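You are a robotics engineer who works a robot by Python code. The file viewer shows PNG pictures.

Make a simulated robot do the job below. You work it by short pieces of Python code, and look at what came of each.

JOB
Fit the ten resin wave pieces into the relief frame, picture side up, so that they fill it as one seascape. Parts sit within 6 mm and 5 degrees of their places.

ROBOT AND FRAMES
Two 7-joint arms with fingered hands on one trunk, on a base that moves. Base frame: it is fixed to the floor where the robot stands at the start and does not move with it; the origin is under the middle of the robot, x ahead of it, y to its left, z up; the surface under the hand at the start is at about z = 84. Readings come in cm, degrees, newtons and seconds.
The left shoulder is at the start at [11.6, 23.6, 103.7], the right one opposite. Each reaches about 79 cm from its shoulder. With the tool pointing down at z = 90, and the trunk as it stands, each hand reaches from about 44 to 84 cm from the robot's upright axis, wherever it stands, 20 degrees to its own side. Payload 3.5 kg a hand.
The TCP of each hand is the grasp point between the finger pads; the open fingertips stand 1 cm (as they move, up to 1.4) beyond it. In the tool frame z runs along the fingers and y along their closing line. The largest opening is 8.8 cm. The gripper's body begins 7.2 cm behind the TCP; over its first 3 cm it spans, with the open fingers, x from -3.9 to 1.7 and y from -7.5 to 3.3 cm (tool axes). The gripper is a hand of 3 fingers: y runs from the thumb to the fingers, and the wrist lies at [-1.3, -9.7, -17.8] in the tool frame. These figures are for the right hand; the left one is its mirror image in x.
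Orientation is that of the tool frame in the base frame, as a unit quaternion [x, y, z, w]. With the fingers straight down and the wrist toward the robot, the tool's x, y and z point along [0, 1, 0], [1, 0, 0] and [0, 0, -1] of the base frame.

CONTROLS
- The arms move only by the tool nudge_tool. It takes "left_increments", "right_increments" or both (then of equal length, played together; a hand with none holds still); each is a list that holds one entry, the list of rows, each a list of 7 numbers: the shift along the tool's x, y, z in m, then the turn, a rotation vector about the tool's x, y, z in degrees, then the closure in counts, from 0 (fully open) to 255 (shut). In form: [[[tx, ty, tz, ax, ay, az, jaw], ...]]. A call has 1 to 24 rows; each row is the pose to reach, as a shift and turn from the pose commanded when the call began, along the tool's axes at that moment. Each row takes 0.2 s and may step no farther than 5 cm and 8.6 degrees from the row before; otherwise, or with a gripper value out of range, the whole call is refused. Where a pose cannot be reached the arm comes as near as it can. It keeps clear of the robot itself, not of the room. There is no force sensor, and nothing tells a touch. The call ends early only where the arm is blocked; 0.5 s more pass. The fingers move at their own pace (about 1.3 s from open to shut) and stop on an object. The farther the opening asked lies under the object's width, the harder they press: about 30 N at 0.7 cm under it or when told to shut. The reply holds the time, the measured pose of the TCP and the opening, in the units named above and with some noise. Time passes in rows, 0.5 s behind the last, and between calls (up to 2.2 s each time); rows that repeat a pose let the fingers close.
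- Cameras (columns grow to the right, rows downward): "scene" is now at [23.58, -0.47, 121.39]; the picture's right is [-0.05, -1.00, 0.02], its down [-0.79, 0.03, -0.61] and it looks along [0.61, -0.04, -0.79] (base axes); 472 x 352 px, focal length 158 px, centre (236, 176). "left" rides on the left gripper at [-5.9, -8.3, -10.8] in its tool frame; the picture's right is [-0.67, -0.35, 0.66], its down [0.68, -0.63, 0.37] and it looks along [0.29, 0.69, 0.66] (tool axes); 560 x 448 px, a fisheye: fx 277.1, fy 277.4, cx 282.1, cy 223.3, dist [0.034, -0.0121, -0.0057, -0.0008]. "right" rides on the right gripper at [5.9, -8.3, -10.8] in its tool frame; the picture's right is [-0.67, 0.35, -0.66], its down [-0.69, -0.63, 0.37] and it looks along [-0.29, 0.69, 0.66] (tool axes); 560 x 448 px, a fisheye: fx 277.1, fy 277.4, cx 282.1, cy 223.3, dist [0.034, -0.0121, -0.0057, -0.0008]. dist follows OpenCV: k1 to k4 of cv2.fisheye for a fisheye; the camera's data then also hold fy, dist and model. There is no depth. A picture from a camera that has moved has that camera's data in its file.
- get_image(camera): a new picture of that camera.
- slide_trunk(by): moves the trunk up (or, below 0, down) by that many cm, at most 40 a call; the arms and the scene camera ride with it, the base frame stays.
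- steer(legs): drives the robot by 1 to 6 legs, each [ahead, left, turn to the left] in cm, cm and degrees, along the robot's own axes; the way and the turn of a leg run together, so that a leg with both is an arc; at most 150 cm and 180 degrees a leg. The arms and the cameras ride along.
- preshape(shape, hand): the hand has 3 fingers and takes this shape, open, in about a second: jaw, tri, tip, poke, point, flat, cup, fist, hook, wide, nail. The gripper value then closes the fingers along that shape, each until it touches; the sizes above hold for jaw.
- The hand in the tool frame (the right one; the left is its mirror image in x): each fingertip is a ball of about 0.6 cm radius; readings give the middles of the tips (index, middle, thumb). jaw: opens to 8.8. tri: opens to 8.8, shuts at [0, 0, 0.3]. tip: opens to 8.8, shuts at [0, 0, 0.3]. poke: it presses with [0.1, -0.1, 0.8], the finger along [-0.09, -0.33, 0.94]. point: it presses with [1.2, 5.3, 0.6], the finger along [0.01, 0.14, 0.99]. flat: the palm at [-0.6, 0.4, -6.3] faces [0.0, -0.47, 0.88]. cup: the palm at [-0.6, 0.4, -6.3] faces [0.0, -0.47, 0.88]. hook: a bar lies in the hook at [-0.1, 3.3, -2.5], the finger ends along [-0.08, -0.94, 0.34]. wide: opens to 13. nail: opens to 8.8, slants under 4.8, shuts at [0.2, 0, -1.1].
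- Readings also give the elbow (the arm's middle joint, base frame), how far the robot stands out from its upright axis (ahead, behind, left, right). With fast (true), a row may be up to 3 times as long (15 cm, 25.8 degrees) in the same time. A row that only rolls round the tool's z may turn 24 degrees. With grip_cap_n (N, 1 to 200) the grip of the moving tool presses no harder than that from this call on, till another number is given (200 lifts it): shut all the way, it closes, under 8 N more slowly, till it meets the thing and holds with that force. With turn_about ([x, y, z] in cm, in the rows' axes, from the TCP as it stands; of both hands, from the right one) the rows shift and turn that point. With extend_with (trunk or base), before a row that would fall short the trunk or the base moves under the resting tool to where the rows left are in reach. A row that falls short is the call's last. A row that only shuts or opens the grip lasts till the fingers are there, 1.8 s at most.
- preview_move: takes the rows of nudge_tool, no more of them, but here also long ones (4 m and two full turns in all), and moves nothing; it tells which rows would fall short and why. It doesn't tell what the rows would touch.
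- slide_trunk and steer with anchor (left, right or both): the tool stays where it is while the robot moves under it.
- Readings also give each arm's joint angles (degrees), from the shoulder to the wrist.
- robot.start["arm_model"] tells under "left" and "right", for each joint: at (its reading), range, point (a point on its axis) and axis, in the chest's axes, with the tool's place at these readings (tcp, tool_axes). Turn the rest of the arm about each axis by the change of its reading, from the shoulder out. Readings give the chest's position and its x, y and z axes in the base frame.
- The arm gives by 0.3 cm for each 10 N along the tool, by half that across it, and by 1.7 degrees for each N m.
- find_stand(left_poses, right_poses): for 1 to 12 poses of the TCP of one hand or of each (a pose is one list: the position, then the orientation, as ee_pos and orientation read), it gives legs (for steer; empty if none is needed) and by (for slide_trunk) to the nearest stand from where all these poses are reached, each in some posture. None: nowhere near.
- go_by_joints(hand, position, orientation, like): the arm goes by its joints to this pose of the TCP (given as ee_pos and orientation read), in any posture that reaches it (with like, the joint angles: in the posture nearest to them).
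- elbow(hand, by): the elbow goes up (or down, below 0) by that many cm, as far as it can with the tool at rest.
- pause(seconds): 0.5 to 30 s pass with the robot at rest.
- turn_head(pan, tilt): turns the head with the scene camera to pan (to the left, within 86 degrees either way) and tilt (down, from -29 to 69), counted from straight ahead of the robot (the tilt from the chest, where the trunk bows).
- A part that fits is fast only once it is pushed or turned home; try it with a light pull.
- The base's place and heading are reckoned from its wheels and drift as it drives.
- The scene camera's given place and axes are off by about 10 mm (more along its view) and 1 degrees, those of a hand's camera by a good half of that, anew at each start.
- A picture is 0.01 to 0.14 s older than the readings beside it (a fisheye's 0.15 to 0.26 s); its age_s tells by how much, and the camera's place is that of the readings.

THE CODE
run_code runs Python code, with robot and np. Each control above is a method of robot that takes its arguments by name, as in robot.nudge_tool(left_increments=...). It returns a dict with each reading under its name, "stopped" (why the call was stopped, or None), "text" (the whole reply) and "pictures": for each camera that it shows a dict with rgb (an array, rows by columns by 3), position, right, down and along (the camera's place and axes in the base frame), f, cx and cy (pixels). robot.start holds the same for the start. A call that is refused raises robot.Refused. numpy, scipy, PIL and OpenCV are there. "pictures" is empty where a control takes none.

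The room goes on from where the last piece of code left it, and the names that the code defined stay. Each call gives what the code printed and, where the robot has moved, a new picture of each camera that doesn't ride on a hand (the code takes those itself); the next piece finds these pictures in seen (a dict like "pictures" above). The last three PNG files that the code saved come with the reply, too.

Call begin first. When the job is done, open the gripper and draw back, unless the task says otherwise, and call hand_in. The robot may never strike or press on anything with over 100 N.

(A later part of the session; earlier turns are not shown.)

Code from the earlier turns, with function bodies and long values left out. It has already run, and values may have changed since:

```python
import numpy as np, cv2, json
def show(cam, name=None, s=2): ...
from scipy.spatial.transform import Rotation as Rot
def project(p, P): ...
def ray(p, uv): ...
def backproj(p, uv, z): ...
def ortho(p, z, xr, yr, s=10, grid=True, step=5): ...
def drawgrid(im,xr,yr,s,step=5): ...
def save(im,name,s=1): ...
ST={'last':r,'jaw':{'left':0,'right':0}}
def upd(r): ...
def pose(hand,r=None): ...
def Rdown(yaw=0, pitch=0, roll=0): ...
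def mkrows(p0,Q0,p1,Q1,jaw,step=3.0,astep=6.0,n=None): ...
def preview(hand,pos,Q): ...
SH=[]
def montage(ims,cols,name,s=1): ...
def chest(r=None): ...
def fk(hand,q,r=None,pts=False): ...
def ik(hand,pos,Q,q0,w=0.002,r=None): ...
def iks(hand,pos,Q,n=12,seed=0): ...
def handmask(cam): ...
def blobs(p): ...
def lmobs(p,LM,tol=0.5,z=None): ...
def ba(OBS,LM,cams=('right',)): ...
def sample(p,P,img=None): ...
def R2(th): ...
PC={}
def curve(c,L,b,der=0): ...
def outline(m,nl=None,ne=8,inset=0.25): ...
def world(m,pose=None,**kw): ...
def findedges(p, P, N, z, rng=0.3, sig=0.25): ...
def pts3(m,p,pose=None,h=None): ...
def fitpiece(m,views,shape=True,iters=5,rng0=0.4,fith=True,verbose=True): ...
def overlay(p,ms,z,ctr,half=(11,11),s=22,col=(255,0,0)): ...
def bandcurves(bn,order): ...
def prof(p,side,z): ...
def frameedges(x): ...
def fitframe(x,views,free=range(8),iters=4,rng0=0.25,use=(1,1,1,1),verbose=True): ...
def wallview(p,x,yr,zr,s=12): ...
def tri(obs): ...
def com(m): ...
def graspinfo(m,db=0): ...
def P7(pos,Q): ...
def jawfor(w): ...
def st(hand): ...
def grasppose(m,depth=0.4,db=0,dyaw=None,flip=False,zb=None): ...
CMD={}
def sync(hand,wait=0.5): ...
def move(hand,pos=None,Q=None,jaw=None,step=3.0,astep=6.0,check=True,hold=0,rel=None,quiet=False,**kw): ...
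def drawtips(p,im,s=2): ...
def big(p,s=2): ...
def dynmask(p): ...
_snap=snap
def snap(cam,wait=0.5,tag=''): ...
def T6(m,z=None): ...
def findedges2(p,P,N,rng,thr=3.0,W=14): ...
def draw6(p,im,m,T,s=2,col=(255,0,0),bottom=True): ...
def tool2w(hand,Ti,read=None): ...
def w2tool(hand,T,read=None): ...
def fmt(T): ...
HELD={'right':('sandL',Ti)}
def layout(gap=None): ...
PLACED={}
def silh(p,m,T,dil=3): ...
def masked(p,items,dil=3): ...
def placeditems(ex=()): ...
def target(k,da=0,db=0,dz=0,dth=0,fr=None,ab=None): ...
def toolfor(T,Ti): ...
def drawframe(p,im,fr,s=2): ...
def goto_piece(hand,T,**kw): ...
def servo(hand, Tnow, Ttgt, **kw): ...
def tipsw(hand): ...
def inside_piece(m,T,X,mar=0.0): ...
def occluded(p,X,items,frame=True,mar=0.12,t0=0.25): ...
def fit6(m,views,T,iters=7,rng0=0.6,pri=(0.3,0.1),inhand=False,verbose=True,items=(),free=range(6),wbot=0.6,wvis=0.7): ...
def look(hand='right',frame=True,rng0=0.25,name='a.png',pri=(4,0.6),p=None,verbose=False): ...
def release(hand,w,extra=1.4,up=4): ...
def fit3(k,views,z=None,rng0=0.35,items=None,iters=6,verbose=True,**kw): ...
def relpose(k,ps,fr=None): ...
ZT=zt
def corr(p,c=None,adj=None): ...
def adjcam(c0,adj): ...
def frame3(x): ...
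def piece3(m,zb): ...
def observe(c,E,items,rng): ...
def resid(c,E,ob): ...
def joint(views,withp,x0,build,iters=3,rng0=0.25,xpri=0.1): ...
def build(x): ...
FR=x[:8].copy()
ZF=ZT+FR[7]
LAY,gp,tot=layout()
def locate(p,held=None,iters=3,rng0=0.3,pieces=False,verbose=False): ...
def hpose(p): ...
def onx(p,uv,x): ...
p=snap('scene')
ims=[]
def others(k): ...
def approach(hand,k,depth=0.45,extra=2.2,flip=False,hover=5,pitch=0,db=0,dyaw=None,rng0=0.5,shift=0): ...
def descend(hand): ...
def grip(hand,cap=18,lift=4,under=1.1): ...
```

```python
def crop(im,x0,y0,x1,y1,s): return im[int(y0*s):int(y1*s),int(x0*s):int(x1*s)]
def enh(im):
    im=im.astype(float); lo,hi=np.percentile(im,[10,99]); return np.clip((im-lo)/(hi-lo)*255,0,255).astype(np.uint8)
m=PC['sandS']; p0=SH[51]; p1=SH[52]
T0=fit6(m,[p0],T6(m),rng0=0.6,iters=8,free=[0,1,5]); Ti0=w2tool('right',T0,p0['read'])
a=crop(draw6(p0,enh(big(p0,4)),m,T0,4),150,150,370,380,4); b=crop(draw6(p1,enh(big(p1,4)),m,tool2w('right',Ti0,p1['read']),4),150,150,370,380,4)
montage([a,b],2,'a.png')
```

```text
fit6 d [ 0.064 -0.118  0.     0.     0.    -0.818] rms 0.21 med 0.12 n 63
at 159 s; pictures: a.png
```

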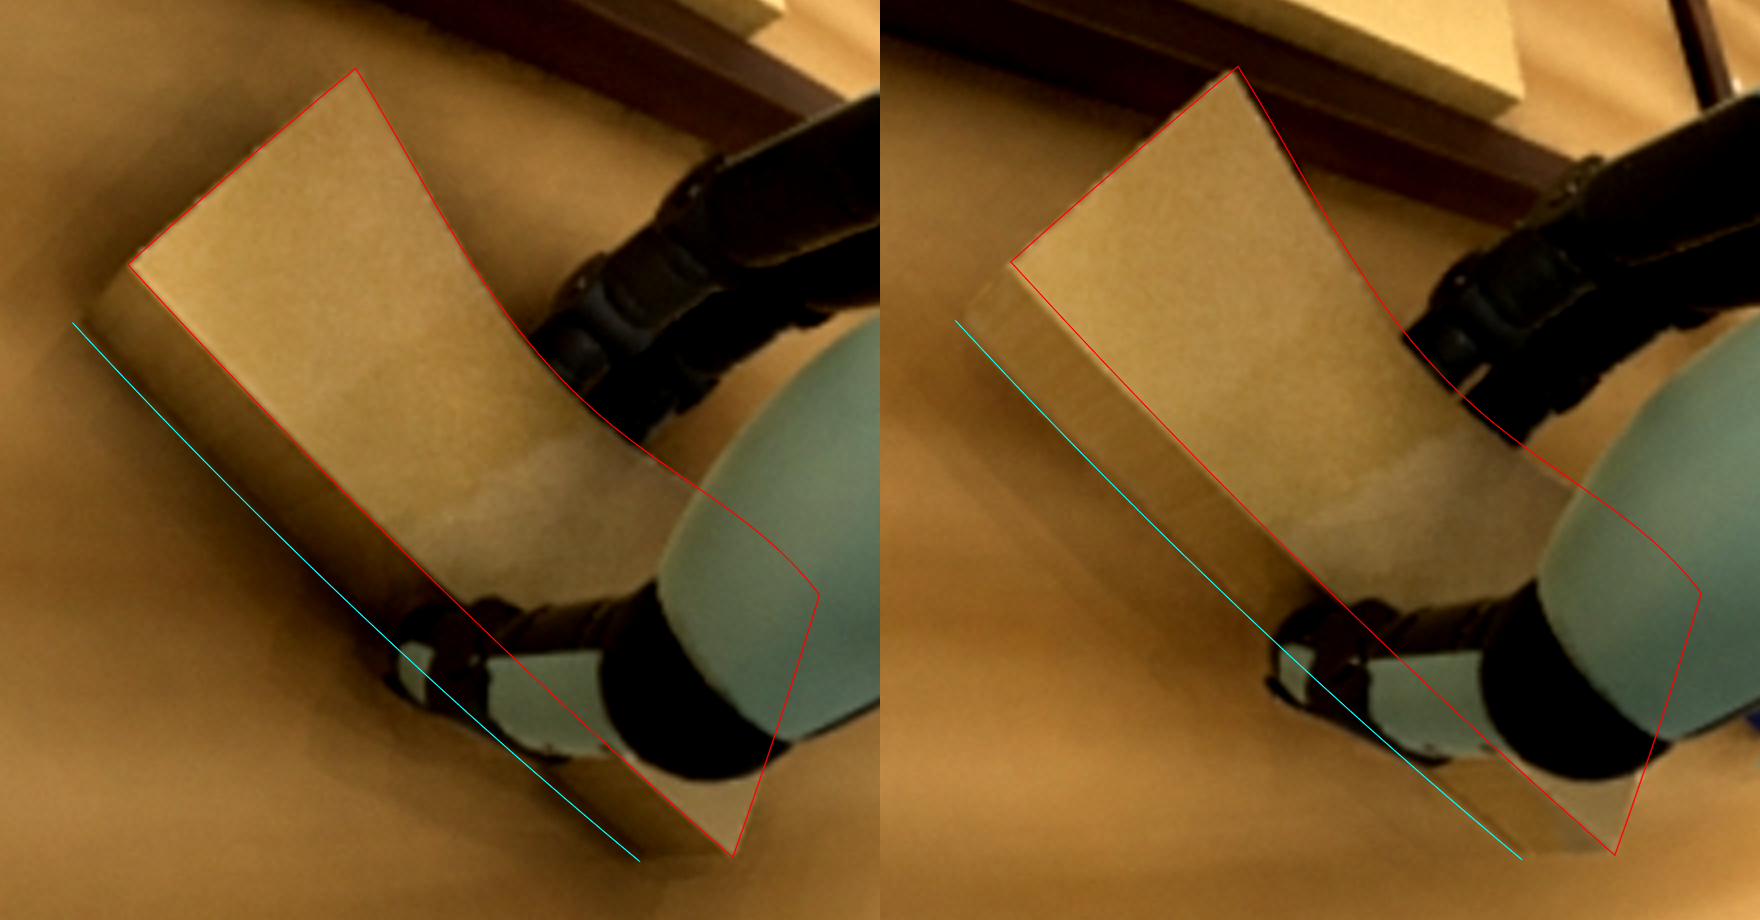

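```python
def look(hand='right',frame=True,rng0=0.2,name='a.png',pri=(10,1.5),p=None,verbose=False,pieces=False,zoom=None):
    k,Ti=HELD[hand]; p=p or snap(hand); m=PC[k]; p.pop('adj',None)
    if pri: Ti=fit6(m,[p],Ti,inhand=True,rng0=rng0,verbose=verbose,pri=pri,items=placeditems(),iters=5)
    dT=Ti[0]-HELD[hand][1][0]; dA=np.degrees((HELD[hand][1][1].inv()*Ti[1]).as_rotvec())
    HELD[hand]=(k,Ti); T=tool2w(hand,Ti,p['read'])
    if frame:
        a=locate(p,(m,T),pieces=pieces); hp,hQ=hpose(p); T=(hp+hQ.apply(Ti[0]),hQ*Ti[1])
    im=draw6(p,big(p,3),m,T,3)
    if frame:
        drawframe(p,im,FR,3)
        for j in PLACED: draw6(p,im,PC[j],T6(PC[j],ZF),3,(255,0,255),bottom=False)
        ab=R2(-FR[2])@(T[0][:2]-FR[:2]); e=T[1].as_euler('ZYX',degrees=True)
        tz=hp+hQ.apply(p['read'][hand+'_fingertips'])
        print(f'v{p["id"]} {k}: piece-LAY',np.round(ab-LAY[k],2),'z %.2f'%(T[0][2]-ZF),'yaw %.2f pitch %.2f roll %.2f'%(e[0]-FR[2],e[1],e[2]),'| adj',np.round(a,2),'tcp-cmd',np.round(hp-CMD[hand][0],2),'open',p['read'][hand+'_opening'],'tipz',np.round(tz[:,2]-ZF,2),'slip',np.round(dT,2),np.round(dA,1))
        print('    gaps',gaps(k,T))
    else: print(f'v{p["id"]} {k}:',fmt(T),'open',p['read'][hand+'_opening'],'slip',np.round(dT,2),np.round(dA,1))
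    if name: save(crop(im,40,60,460,440,3) if hand=='right' else crop(im,110,60,530,440,3),name)
    return p,T
def gaps(k,T):
    m=PC[k]; P,N=outline(m,nl=60,inset=0); X=T[1].apply(np.c_[P,np.zeros(len(P))])+T[0]; ab=(X[:,:2]-FR[:2])@R2(FR[2])
    o={'near':ab[:,0].min()+FR[3]/2,'far':FR[3]/2-ab[:,0].max(),'left':FR[4]/2-ab[:,1].max(),'right':ab[:,1].min()+FR[4]/2}
    for j in PLACED:
        if j==k: continue
        n=PC[j]; Y=(X[:,:2]-n['pose'][:2])@R2(n['pose'][2]); b=np.clip(Y[:,1],-n['L']/2,n['L']/2)
        d=np.max([np.abs(Y[:,1])-n['L']/2,curve(n['f'],n['L'],b)-Y[:,0],Y[:,0]-curve(n['g'],n['L'],b)],axis=0); o[j]=d.min()
    return {a:round(float(b),2) for a,b in o.items() if b<1.5}
def servo(hand,Tnow,Ttgt,gain=1.0,**kw):
    p0,Q0=CMD[hand]; dR=Ttgt[1]*Tnow[1].inv(); Ti=HELD[hand][1]
    hp,_=toolfor(Tnow,Ti); newp,_=toolfor(Ttgt,Ti)
    return move(hand,p0+(newp-hp)*gain,dR*Q0,**kw)
HELD['right']=('sandS',Ti0); look(frame=False,name=None)
move('right',rel=[0,0,2])
goto_piece('right',target('sandS',0.3,0,5),step=2,astep=5); st('right')
goto_piece('right',target('sandS',0.3,0,2.3),step=1)
p,T=look()
```

```text
v53 sandS: [ 35.28 -24.41  87.84] zyx [-39.87  -0.04  -0.08] open 3.21 slip [0.01 0.   0.01] [-0.  -0.2  0.2]
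right [47.08, -36.86, 91.84] open 3.15 q [47.9, 87.2, -65.7, 110.9, 64.1, -44.5, 63.6] elb [14.87, -52.28, 121.68] tips [[0.53, 2.07, 0.33], [-1.02, 2.3, 0.26], [-0.03, -2.44, 0.24]]
v54 sandS: piece-LAY [ 0.31 -0.17] z 2.30 yaw -0.09 pitch -0.51 roll 0.20 | adj [ 0.08  0.01  0.02 -0.04 -0.06 -0.05] tcp-cmd [ 0.14 -0.06  0.03] open 3.15 tipz [3.63 3.64 3.73] slip [-0.11 -0.13  0.03] [-0.1 -0.9  0.1]
    gaps {'near': 0.51, 'right': -0.09, 'sandL': 0.29}
at 164 s; pictures: scene, a.png
```

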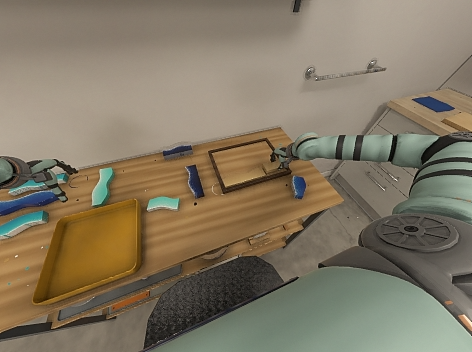

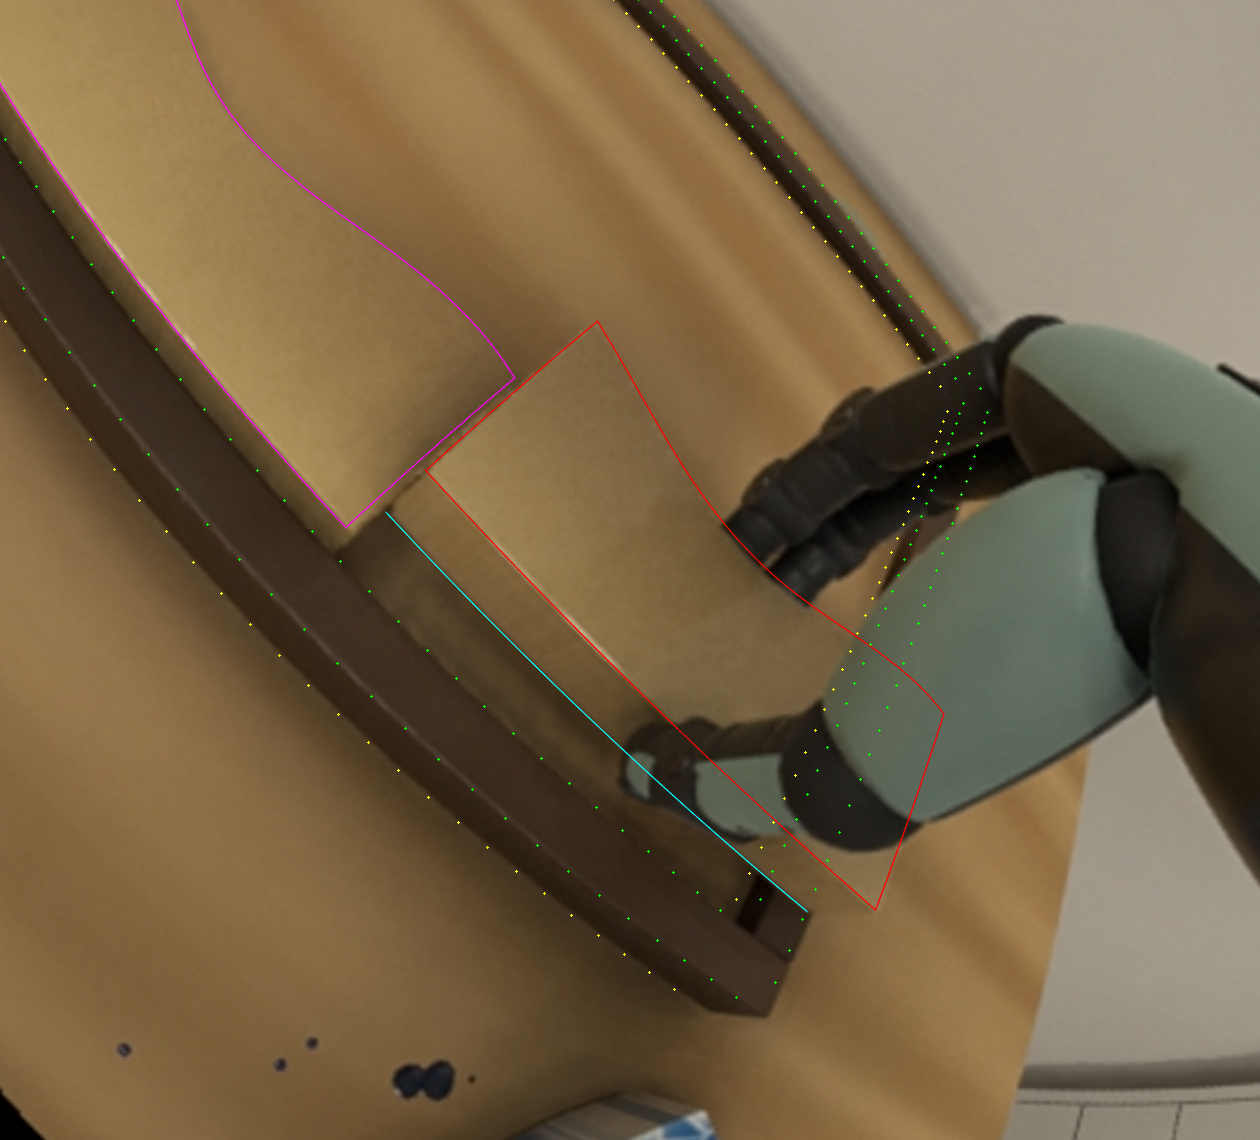

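```python
servo('right',T,target('sandS',0.15,-0.15,1.1),step=0.5)
p,T=look(name=None)
servo('right',T,target('sandS',0.1,0.02,1.0),step=0.2)
p,T=look()
```

```text
v55 sandS: piece-LAY [ 0.13 -0.01] z 1.16 yaw 0.22 pitch -0.16 roll -0.64 | adj [-0.13  0.01 -0.   -0.04 -0.01  0.04] tcp-cmd [-0.01  0.04  0.17] open 3.15 tipz [2.6  2.57 2.65] slip [0.04 0.13 0.08] [-0.2  0.   0.2]
    gaps {'near': 0.32, 'right': 0.06, 'sandL': 0.13}
v56 sandS: piece-LAY [ 0.09 -0.06] z 0.91 yaw 0.09 pitch 0.18 roll 0.48 | adj [-0.12  0.01  0.02 -0.03  0.09  0.02] tcp-cmd [-0.17  0.05  0.12] open 3.16 tipz [2.39 2.34 2.39] slip [-0.1   0.15  0.04] [ 0.4 -0.  -0.1]
    gaps {'near': 0.29, 'right': 0.02, 'sandL': 0.17}
at 167 s; pictures: scene, a.png
```

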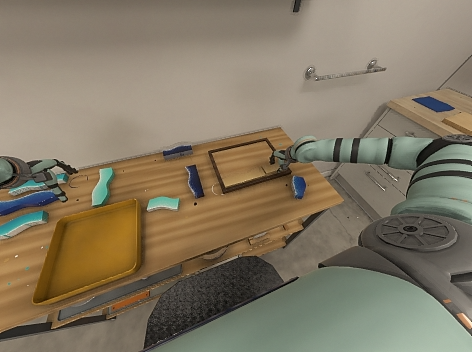

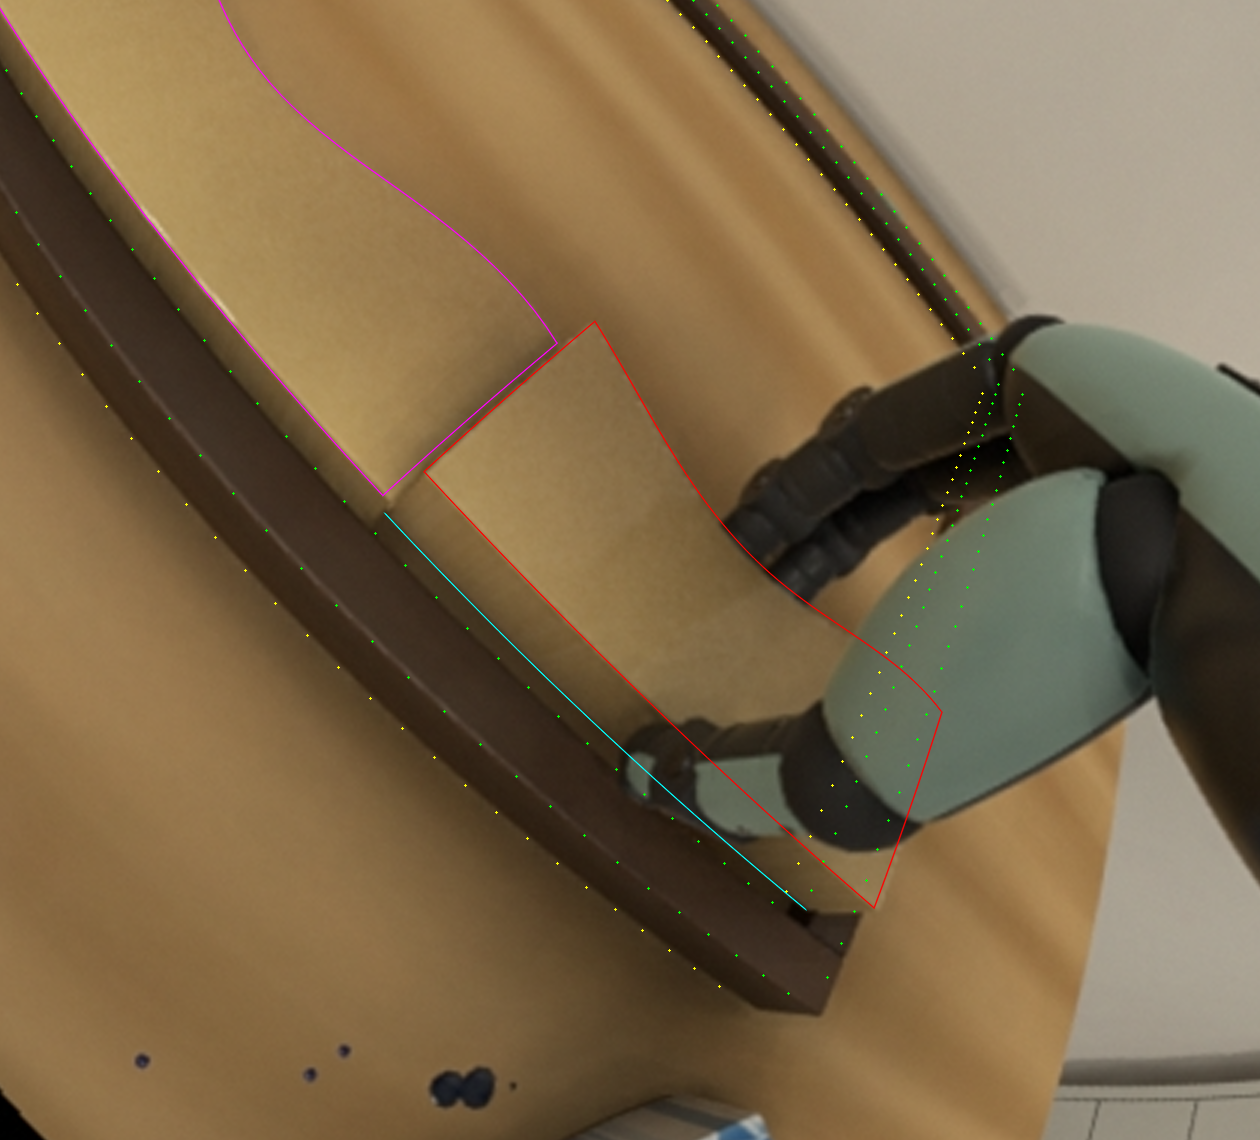

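```python
MT={}
for h in ('right','left'):
    L=[];Rs=[]
    for p in SH:
        if p['cam']!=h: continue
        hp,hQ=pose(h,p['read']); L.append(hQ.inv().apply(p['position']-hp)); Rs.append(hQ.inv()*Rot.from_matrix(np.array([p['right'],p['down'],p['along']]).T))
    L=np.array(L); Rm=Rot.concatenate(Rs).mean(); dv=np.array([(Rm.inv()*r_).as_rotvec(degrees=True) for r_ in Rs])
    print(h,L.mean(0),L.std(0),dv.std(0)); MT[h]=(L.mean(0),Rm)
    if h=='right': print(L[-8:],dv[-8:])
```

```text
right [  5.841  -8.295 -10.786] [0.082 0.085 0.078] [0.069 0.067 0.089]
[[  5.845  -8.232 -10.897]
 [  5.866  -8.299 -10.763]
 [  5.832  -8.263 -10.76 ]
 [  5.83   -8.298 -10.743]
 [  5.83   -8.298 -10.753]
 [  5.774  -8.492 -10.792]
 [  5.807  -8.325 -10.708]
 [  5.666  -8.238 -10.737]] [[-0.002  0.038  0.026]
 [ 0.118  0.003  0.093]
 [ 0.019 -0.017  0.033]
 [ 0.025 -0.05   0.03 ]
 [ 0.027 -0.059  0.029]
 [-0.011  0.014 -0.158]
 [ 0.007 -0.015  0.103]
 [ 0.029 -0.037  0.077]]
left [ -5.839  -8.369 -10.626] [0.042 0.046 0.108] [0.099 0.071 0.08 ]
at 167 s; pictures: none, as the robot has not moved
```

```python
MT['left']=(np.array([-5.841,-8.30,-10.77]),MT['left'][1]) if False else MT['left']
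def fuse(p):
    if p['cam']=='scene' or p.get('fused'): return p
    h=p['cam']; hp,hQ=pose(h,p['read']); t,Rm=MT[h]
    cQ=Rot.from_matrix(np.array([p['right'],p['down'],p['along']]).T)*Rm.inv(); cp=p['position']-cQ.apply(t)
    Q=Rot.concatenate([hQ,cQ]).mean(); P=(hp+cp)/2
    p['raw']=(hp,hQ,cp,cQ); p['read']=dict(p['read']); p['read'][h+'_ee_pos']=P; p['read'][h+'_orientation']=Q.as_quat()
    p['position']=P+Q.apply(t); p['right'],p['down'],p['along']=(Q*Rm).as_matrix().T; p['fused']=True
    return p
def snap(cam,wait=0.5,tag=''):
    p=fuse(_snap(cam,wait,tag))
    if cam!='scene': p['mask']=dynmask(p)
    return p
for i in (51,52,53,54,55,56): fuse(SH[i])
p0=SH[51]; T0=fit6(m,[p0],T6(m),rng0=0.6,iters=8,free=[0,1,5]); HELD['right']=('sandS',w2tool('right',T0,p0['read']))
look(p=SH[53],frame=False,name=None)
for i in (54,55,56):
    p,T=look(p=SH[i],name=None); print('   raw tcp-true',p['raw'][0]-hpose(p)[0],'raw cam-true',p['raw'][2]-hpose(p)[0])
```

```text
fit6 d [ 0.06  -0.113  0.     0.     0.    -0.824] rms 0.21 med 0.10 n 63
v53 sandS: [ 35.33 -24.43  87.79] zyx [-39.75  -0.21   0.33] open 3.21 slip [0.02 0.08 0.05] [ 0.4 -0.4  0.3]
v54 sandS: piece-LAY [ 0.29 -0.13] z 2.31 yaw -0.03 pitch -0.51 roll 0.38 | adj [-0.01  0.01 -0.01 -0.09 -0.07 -0.02] tcp-cmd [ 0.13 -0.15  1.37] open 3.15 tipz [3.61 3.62 3.71] slip [-0.03 -0.02 -0.02] [-0.2 -0.7 -0. ]
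    gaps {'near': 0.5, 'right': -0.05, 'sandL': 0.25}
   raw tcp-true [ 0.095  0.054 -0.012] raw cam-true [-0.095 -0.037  0.002]
v55 sandS: piece-LAY [0.18 0.01] z 1.11 yaw 0.38 pitch -0.34 roll -0.28 | adj [-0.14  0.01 -0.02 -0.02  0.02  0.  ] tcp-cmd [-0.02  0.    0.27] open 3.15 tipz [2.54 2.51 2.59] slip [-0.    0.05  0.09] [-0.2 -0.2  0.5]
    gaps {'near': 0.35, 'right': 0.07, 'sandL': 0.1}
   raw tcp-true [0.163 0.013 0.06 ] raw cam-true [ 0.132 -0.017 -0.023]
v56 sandS: piece-LAY [0.13 0.  ] z 0.87 yaw 0.20 pitch -0.09 roll 0.64 | adj [-0.09 -0.01  0.   -0.04  0.09 -0.02] tcp-cmd [-0.11 -0.05  0.08] open 3.16 tipz [2.35 2.3  2.34] slip [0.02 0.05 0.05] [ 0.2 -0.1 -0.2]
    gaps {'near': 0.32, 'right': 0.07, 'sandL': 0.11}
   raw tcp-true [0.071 0.094 0.037] raw cam-true [ 0.14  -0.062 -0.022]
at 167 s; pictures: none, as the robot has not moved
```

```python
servo('right',T,target('sandS',0.08,0.01,0.35),step=0.2)
p,T=look(name=None)
servo('right',T,target('sandS',-0.14,0.01,0.15),step=0.15)
p,T=look()
```

```text
v57 sandS: piece-LAY [0.09 0.12] z 0.30 yaw -1.08 pitch 0.18 roll 0.79 | adj [-0.11  0.03 -0.01 -0.03  0.08  0.04] tcp-cmd [-0.06  0.02  0.02] open 3.2 tipz [1.76 1.72 1.84] slip [ 0.04 -0.03 -0.01] [ 0.6  0.1 -0.9]
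    gaps {'near': 0.2, 'right': 0.16, 'sandL': -0.04}
v58 sandS: piece-LAY [-0.04  0.03] z 0.12 yaw 0.30 pitch -0.08 roll 0.11 | adj [-0.05  0.03  0.04  0.   -0.02  0.03] tcp-cmd [-0.02  0.07  0.01] open 3.15 tipz [1.61 1.6  1.79] slip [-0.05  0.04  0.03] [0.  0.4 0.1]
    gaps {'near': 0.14, 'right': 0.09, 'sandL': 0.08}
at 169 s; pictures: scene, a.png
```

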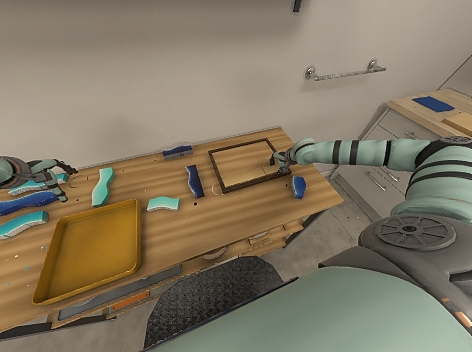

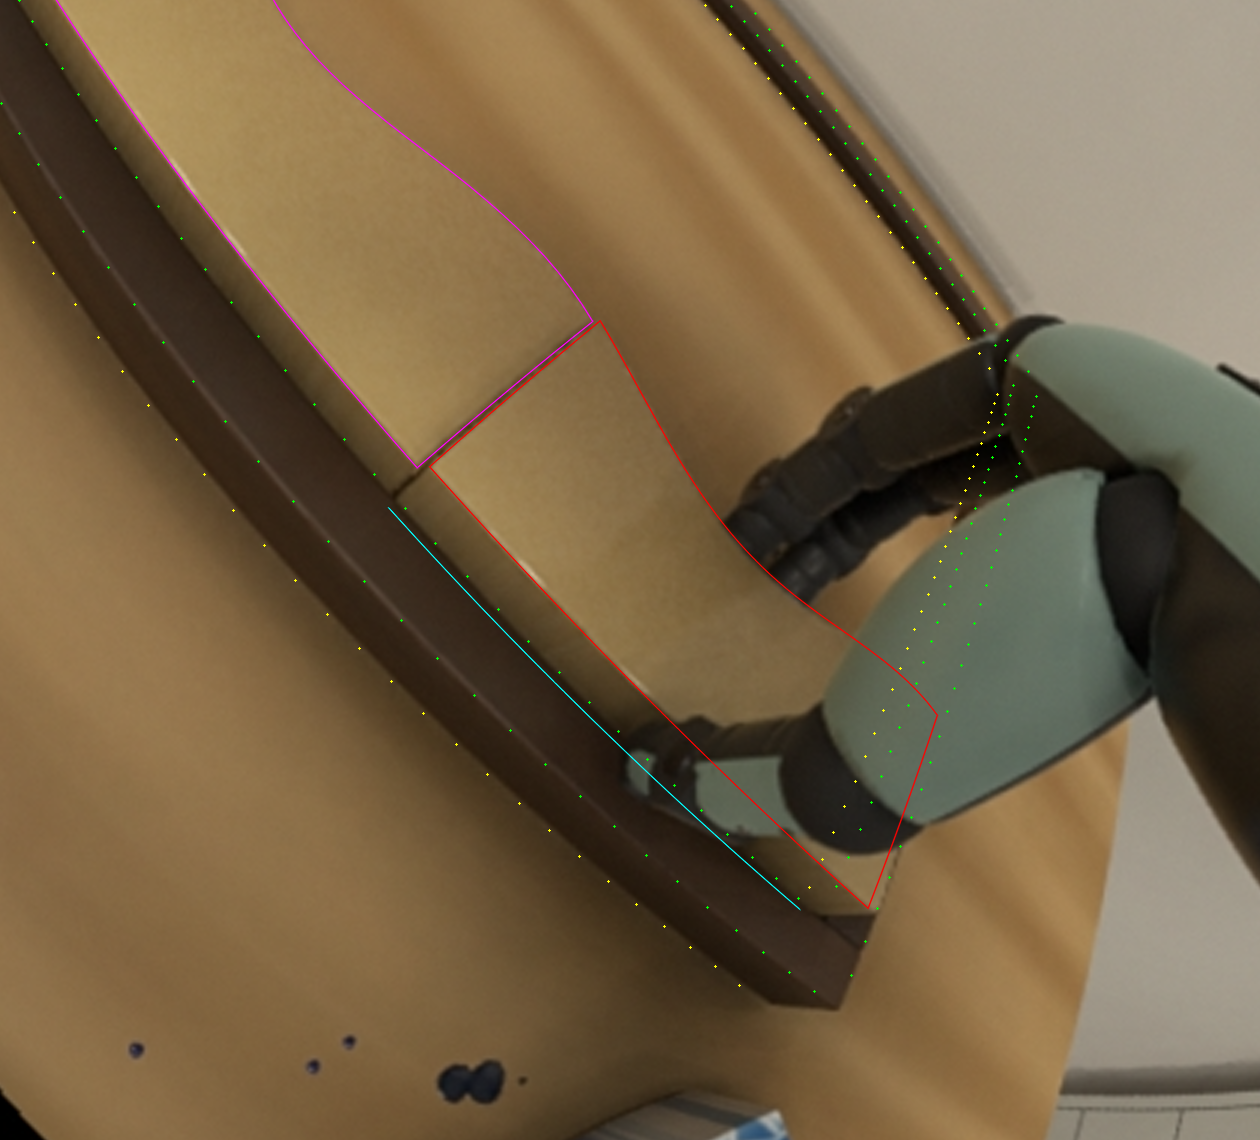

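```python
def settle(k,T):
    PLACED[k]=True; PC[k]['pose']=np.r_[T[0][:2],T[1].as_euler('ZYX',degrees=True)[0]]
def survey(poses,ks,hand='right',xr=(42,70),yr=(-45,-10),z=None,s=26,rng0=0.3):
    vs=[]
    for pos,a in poses:
        move(hand,pos,Rdown(*a)); p=snap(hand); locate(p); vs.append(p)
    for k in ks:
        PC[k]['pose']=fit3(k,vs,rng0=rng0,verbose=False); print(k,'rel',relpose(k,PC[k]['pose']),gaps(k,T6(PC[k],ZF)))
    ims=[]
    for p in vs:
        zz=z or ZF+PC[ks[-1]]['h']; cp=corr(p); im=ortho(cp,zz,xr,yr,s,grid=False)
        for k in ks:
            m=PC[k]; P,_=world(m,nl=40,inset=0); P=backproj(cp,project(cp,np.c_[P,np.full(len(P),ZF+m['h'])]),zz)
            q=np.c_[(yr[1]-P[:,1])*s-.5,(xr[1]-P[:,0])*s-.5]
            for a in q[::2]: cv2.circle(im,(int(round(a[0])),int(round(a[1]))),1,(255,0,0),-1)
        ims.append(im)
    montage(ims,2,'m1.png'); return vs
move('right',rel=[-0.07,0,-0.15],step=0.15)
release('right',3.9); settle('sandS',T)
move('right',jaw=0,rel=[0,0,2])
vs=survey([([50,-44,95],(0,15)),([50,-33,98],(0,20))],['sandL','sandS'])
```

```text
sandL rel [-0.131  0.058 -0.166] {'near': 0.02, 'left': 0.02, 'sandS': 0.09}
sandS rel [-0.124 -0.055 -0.007] {'near': 0.09, 'right': 0.02, 'sandL': 0.18}
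at 178 s; pictures: scene, m1.png
```

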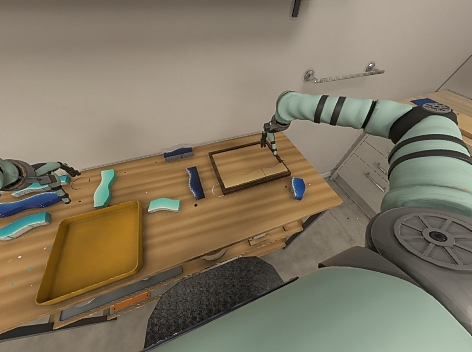

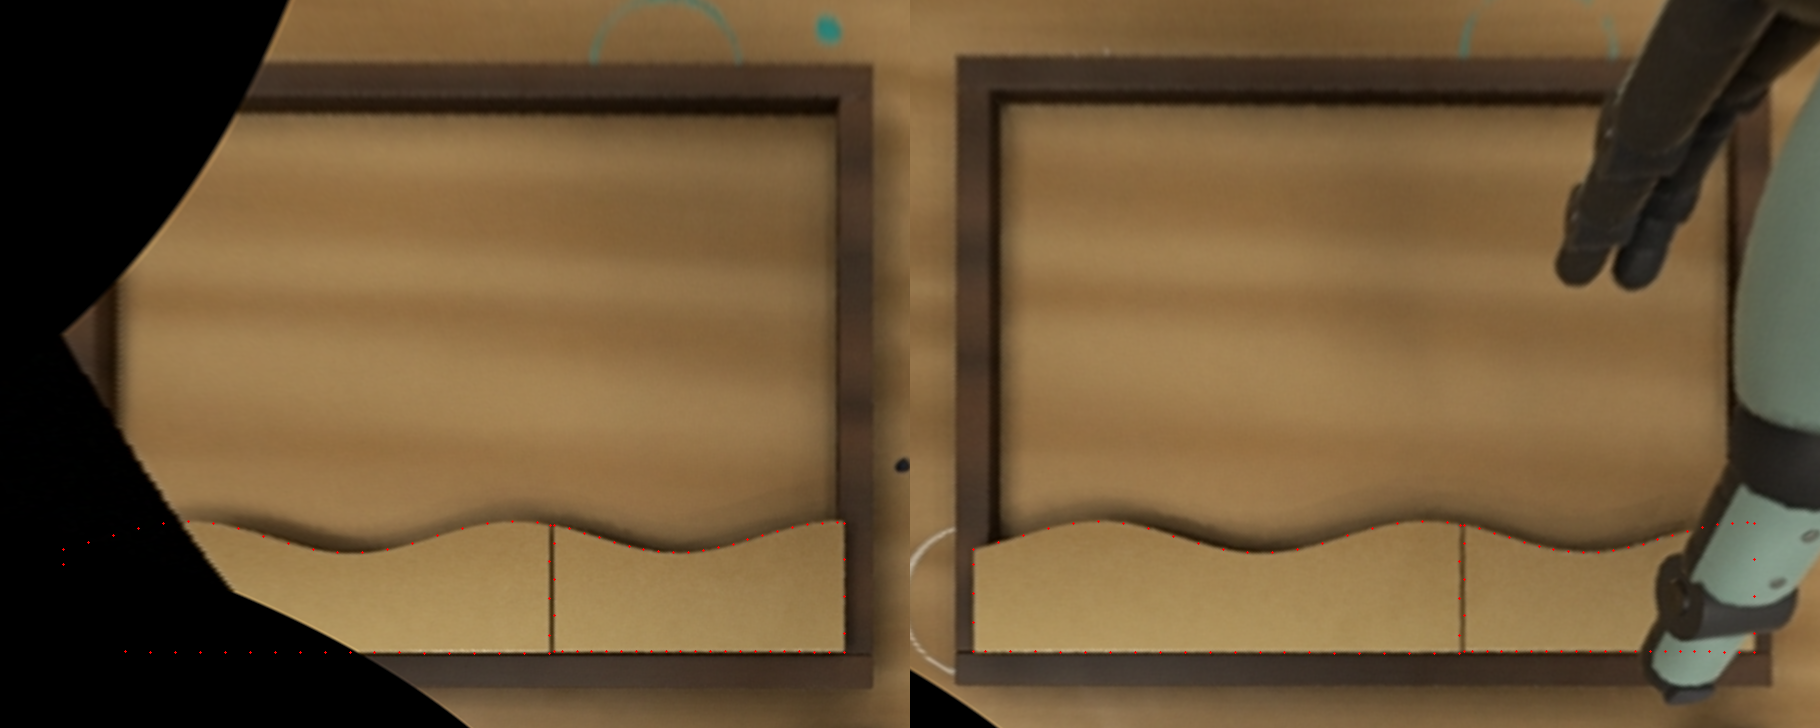

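```python
move('left',[42,50,103],Rdown(0,0))
upd(robot.slide_trunk(by=-6)); CMD.clear(); sync('right'); sync('left',0); st('left'); st('right')
move('right',[52,-10,95],Rdown(-10)); st('right')
g,yaw,w=grasppose(PC['aquaS']); print(g,yaw,w)
print(preview('right',g+[0,0,4],Rdown(yaw))['text'])
print(preview('right',g,Rdown(yaw))['text'])
```

```text
left [41.96, 49.83, 97.12] open 8.78 q [28.8, 120.0, -48.4, 111.9, 107.5, -25.4, 20.9] elb [7.1, 50.96, 129.34] tips [[-0.53, 4.95, 0.18], [0.91, 4.95, 0.32], [-0.02, -4.97, 0.06]]
right [50.08, -33.05, 91.97] open 8.58 q [64.6, 77.8, -61.0, 101.1, 101.3, -82.1, 64.1] elb [22.89, -49.5, 116.12] tips [[0.48, 4.89, 0.26], [-0.92, 4.95, 0.51], [0.07, -5.02, 0.07]]
move err [-0.22  0.22  0.01] 0.41
right [51.78, -9.78, 95.01] open 8.58 q [81.3, 48.2, -71.3, 111.6, 80.7, -106.5, 124.9] elb [33.87, -36.85, 114.31] tips [[0.48, 4.89, 0.26], [-0.92, 4.95, 0.51], [0.07, -5.02, 0.07]]
[46.905 11.8   86.   ] -26.241515559218083 4.337990839590126
every row is in reach
right fingertips at the last pose, as now bent (base frame): [[51.7, 9.9, 89.8], [51.2, 8.6, 89.6], [42.6, 13.8, 89.9]]
every row is in reach
right fingertips at the last pose, as now bent (base frame): [[51.7, 9.9, 85.8], [51.2, 8.6, 85.6], [42.6, 13.8, 85.9]]
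at 185 s; pictures: scene
```

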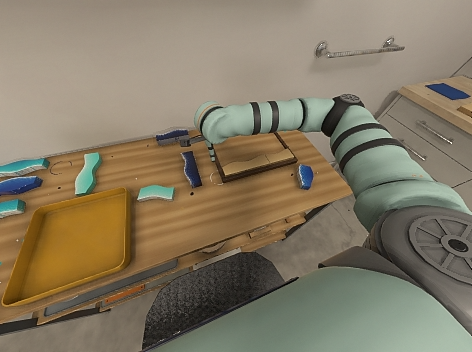

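```python
def grip(hand,cap=18,lift=4,under=1.1):
    k,g,yaw,w,pitch,kw=ST['grasp']; m=PC[k]
    move(hand,jaw=jawfor(w-under),hold=5,grip_cap_n=cap)
    p0=snap(hand); T0=fit6(m,[p0],T6(m),rng0=0.6,iters=8,free=[0,1,5],items=others(k),verbose=False); print('closed',fmt(T0),'open',p0['read'][hand+'_opening'])
    move(hand,rel=[0,0,lift],step=0.8)
    HELD[hand]=(k,w2tool(hand,T0,p0['read']))
    p,T=look(hand,frame=False,rng0=0.4,pri=(6,0.8),name='b.png'); st(hand)
    return p
move('right',[47,10,94],Rdown(-24))
approach('right','aquaS',depth=0.5); descend('right'); grip('right')
```

```text
aquaS pose [ 45.776  12.069 -16.51 ] d [-0.079 -0.019 -0.199]
refit d [-0.009 -0.021  0.09 ] tcp err [-0.073  0.069  0.07 ]
closed [45.69 12.09 84.  ] zyx [-15.16   0.     0.  ] open 3.5
v64 aquaS: [45.79 11.89 87.81] zyx [-16.56  -0.03  -0.95] open 3.5 slip [-0.03  0.15  0.22] [-0.9 -0.  -1.4]
right [46.85, 11.6, 89.89] open 3.5 q [94.3, 4.0, -83.2, 76.9, 94.3, -121.3, 160.8] elb [35.42, -13.53, 113.39] tips [[0.48, 2.38, 0.44], [-0.81, 2.15, 0.37], [0.01, -2.64, 0.35]]
at 197 s; pictures: scene, a.png, b.png
```

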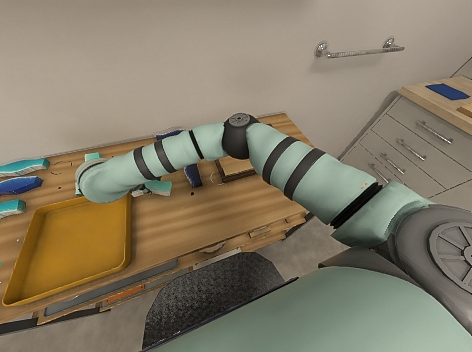

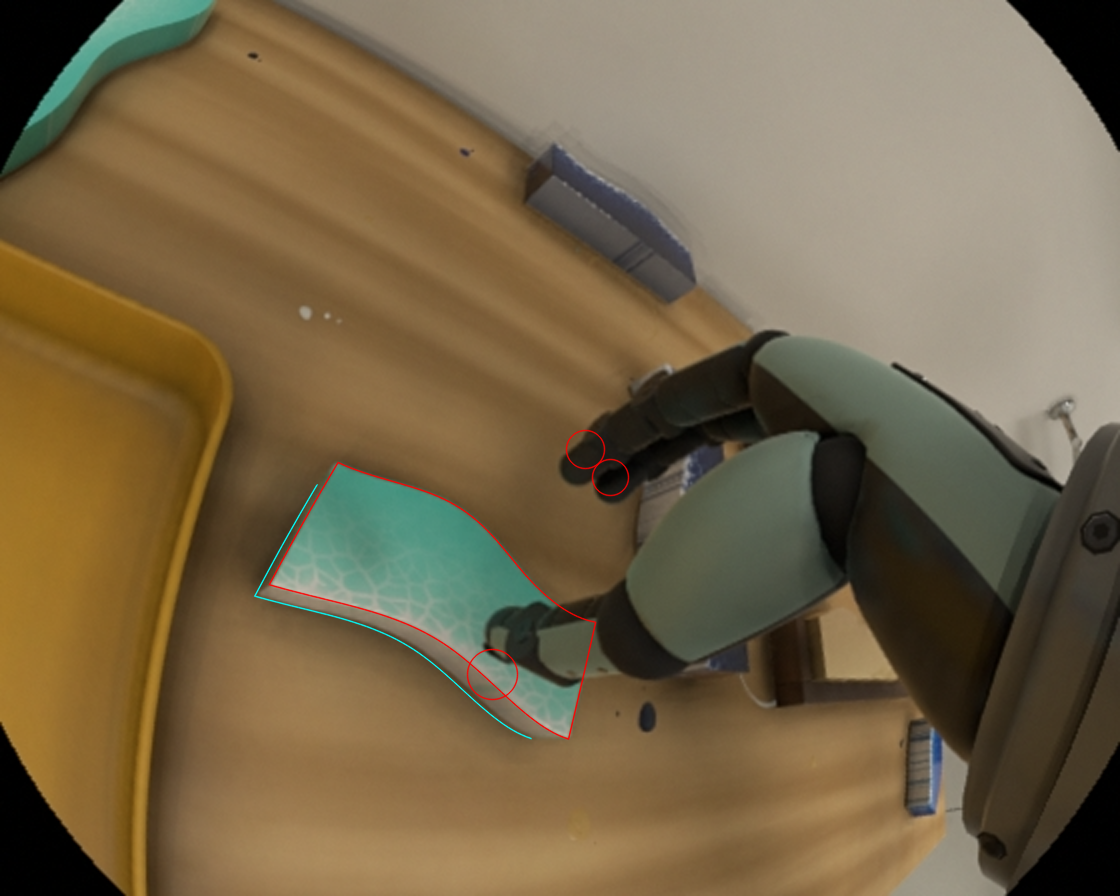

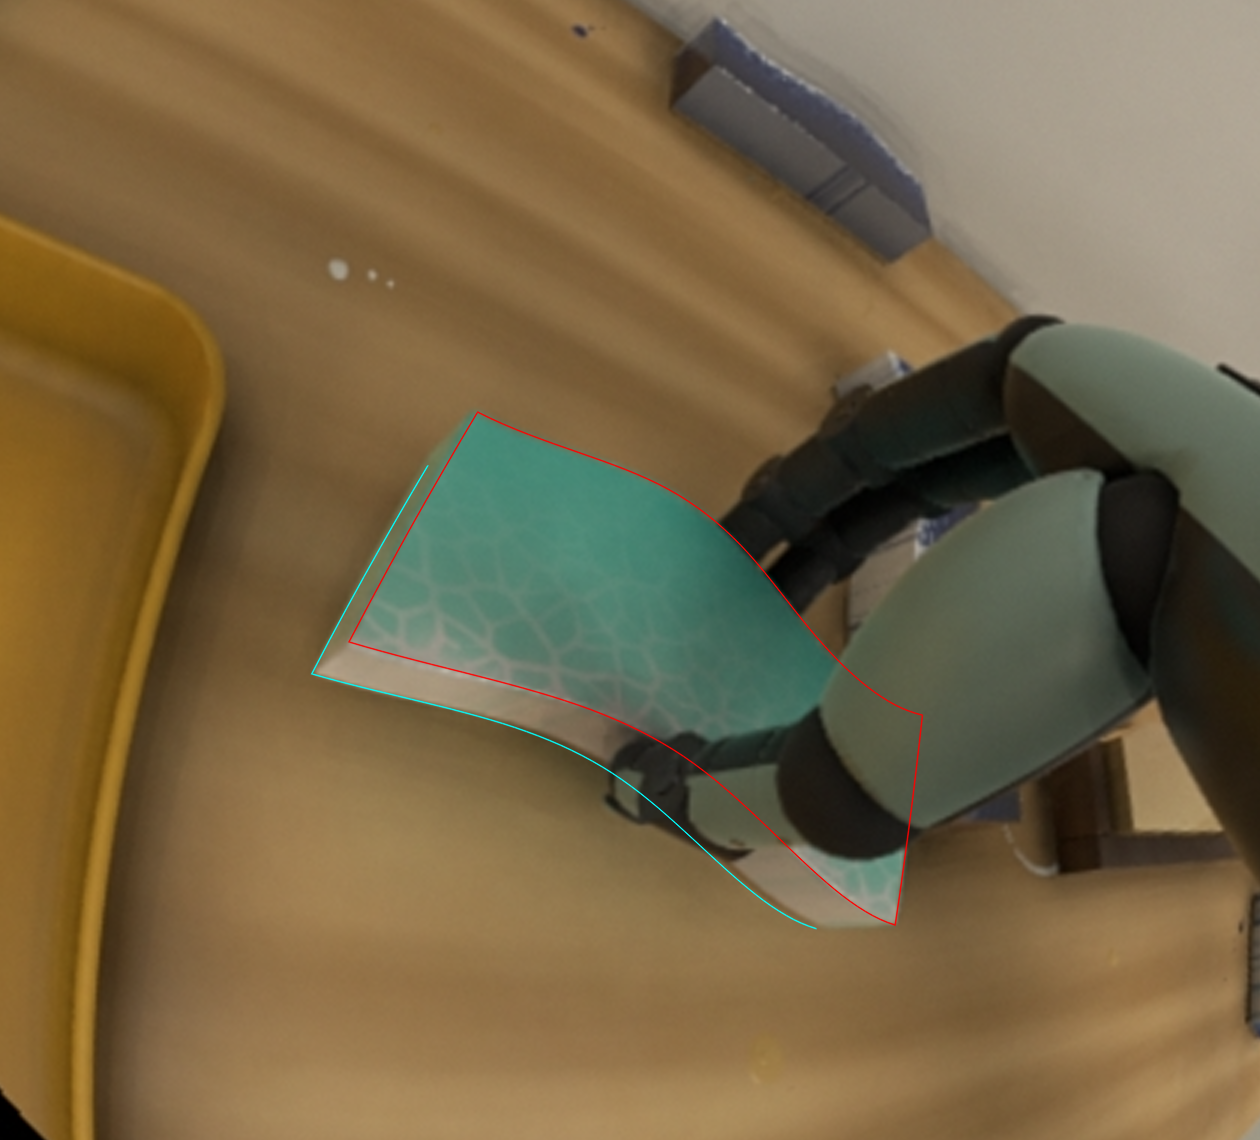

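```python
for i in (61,62): print(SH[i]['read']['right_opening'],SH[i]['read']['right_fingertips'],SH[i]['age_s'])
save(drawtips(SH[62],big(SH[62])),'b.png',0.7)
move('right',rel=[0,0,4],step=1.5)
goto_piece('right',target('aquaS',2.2,-0.4,5.5),step=2,astep=5); st('right')
goto_piece('right',target('aquaS',2.2,-0.4,1.3),step=1)
p,T=look(pri=(6,0.8),rng0=0.3)
```

```text
6.54 [[0.49, 3.84, 0.34], [-0.82, 3.91, 0.45], [-0.02, -3.71, 0.35]] 0.216
6.58 [[0.49, 3.84, 0.34], [-0.82, 3.91, 0.45], [0.01, -3.91, 0.25]] 0.208
right [54.57, -18.53, 93.03] open 3.52 q [73.5, 60.0, -68.3, 110.4, 72.9, -91.6, 109.3] elb [29.88, -43.26, 113.72] tips [[0.36, 2.3, 0.32], [-0.81, 2.15, 0.37], [0.11, -2.75, 0.24]]
v65 aquaS: piece-LAY [ 2.25 -0.38] z 1.36 yaw 1.64 pitch -1.60 roll 0.05 | adj [-0.01  0.07  0.03 -0.03 -0.02 -0.02] tcp-cmd [-0.02  0.02  0.05] open 3.52 tipz [3.21 3.09 3.15] slip [ 0.03  0.06 -0.02] [ 0.4 -1.3  1.4]
    gaps {'left': 0.42}
at 203 s; pictures: scene, b.png, a.png
```

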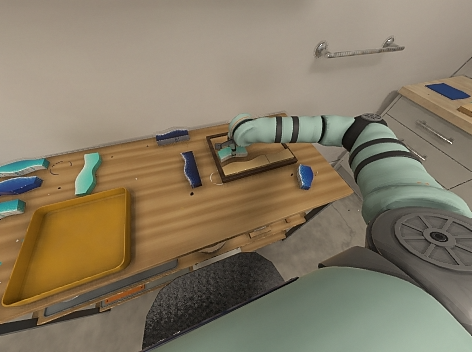

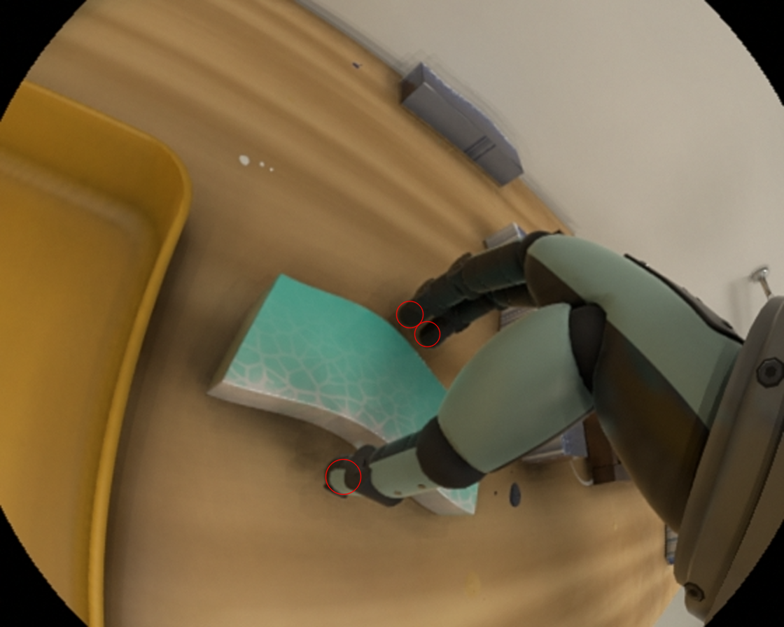

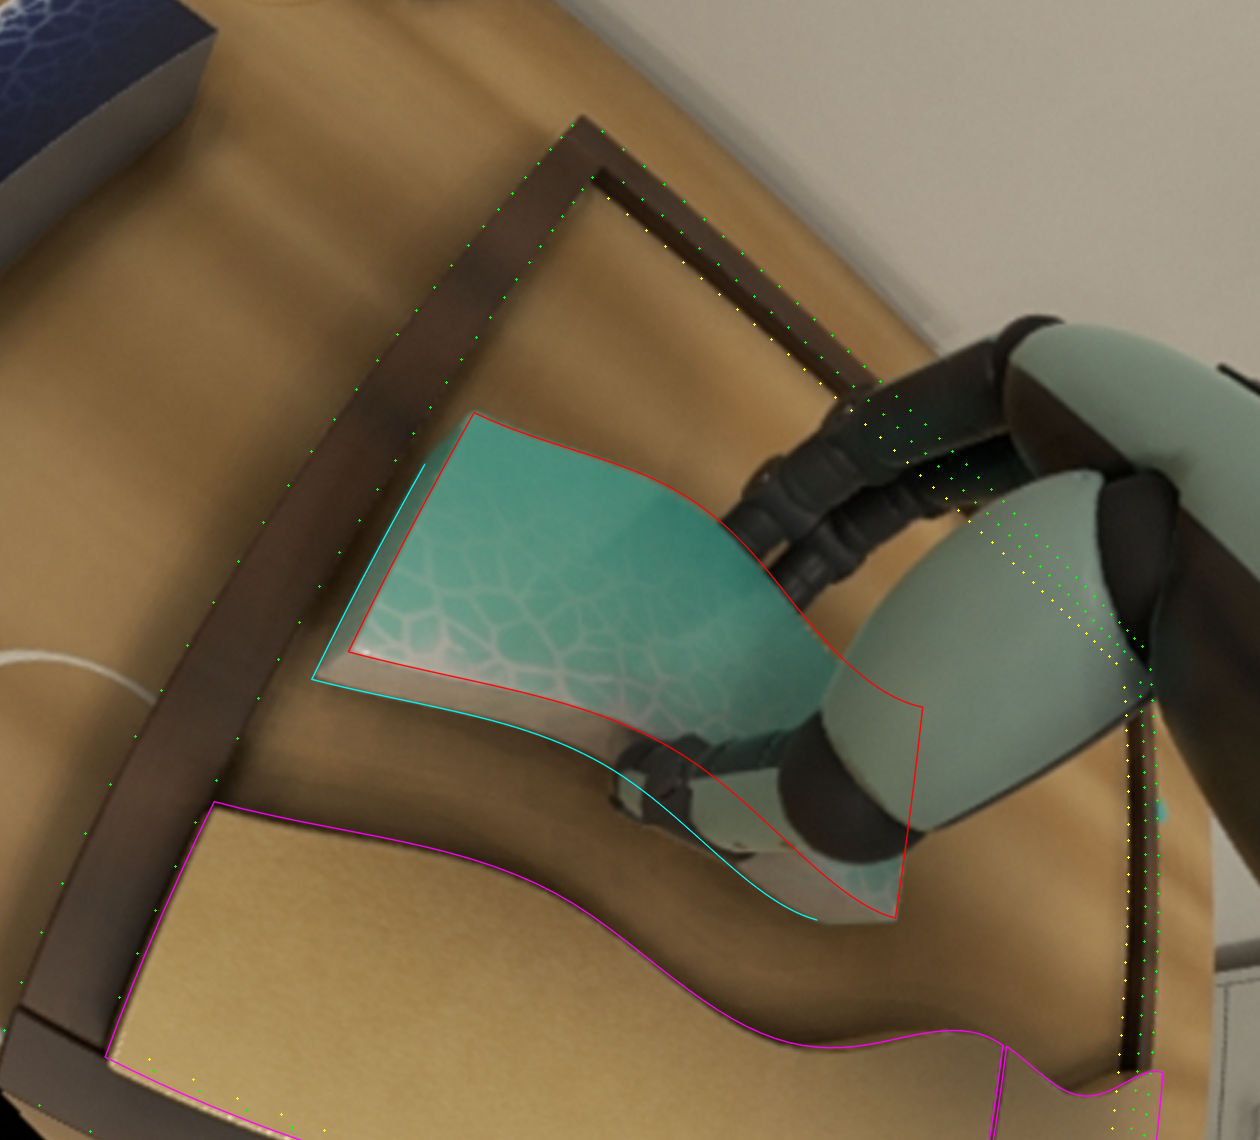

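```python
servo('right',T,target('aquaS',2.0,-0.3,0.35),step=0.4)
p,T=look(name=None,pri=(6,0.8))
servo('right',T,target('aquaS',2.0,0.05,0.15),step=0.15)
p,T=look(pri=(6,0.8))
```

```text
v66 aquaS: piece-LAY [ 2.06 -0.2 ] z 0.15 yaw -0.65 pitch -0.50 roll 0.67 | adj [-0.02  0.08 -0.01 -0.03  0.04 -0.12] tcp-cmd [-0.04  0.1  -0.01] open 3.52 tipz [2.03 1.92 2.12] slip [0.04 0.08 0.13] [ 0.7 -0.7 -0.5]
    gaps {'left': 0.28}
v67 aquaS: piece-LAY [2.05 0.03] z 0.03 yaw 0.64 pitch -0.45 roll 0.36 | adj [ 0.01  0.06  0.02 -0.01 -0.06 -0.02] tcp-cmd [-0.04  0.08 -0.05] open 3.52 tipz [1.89 1.88 2.06] slip [-0.    0.03  0.07] [ 0.2 -0.   0.8]
    gaps {'left': 0.04}
at 206 s; pictures: scene, a.png
```

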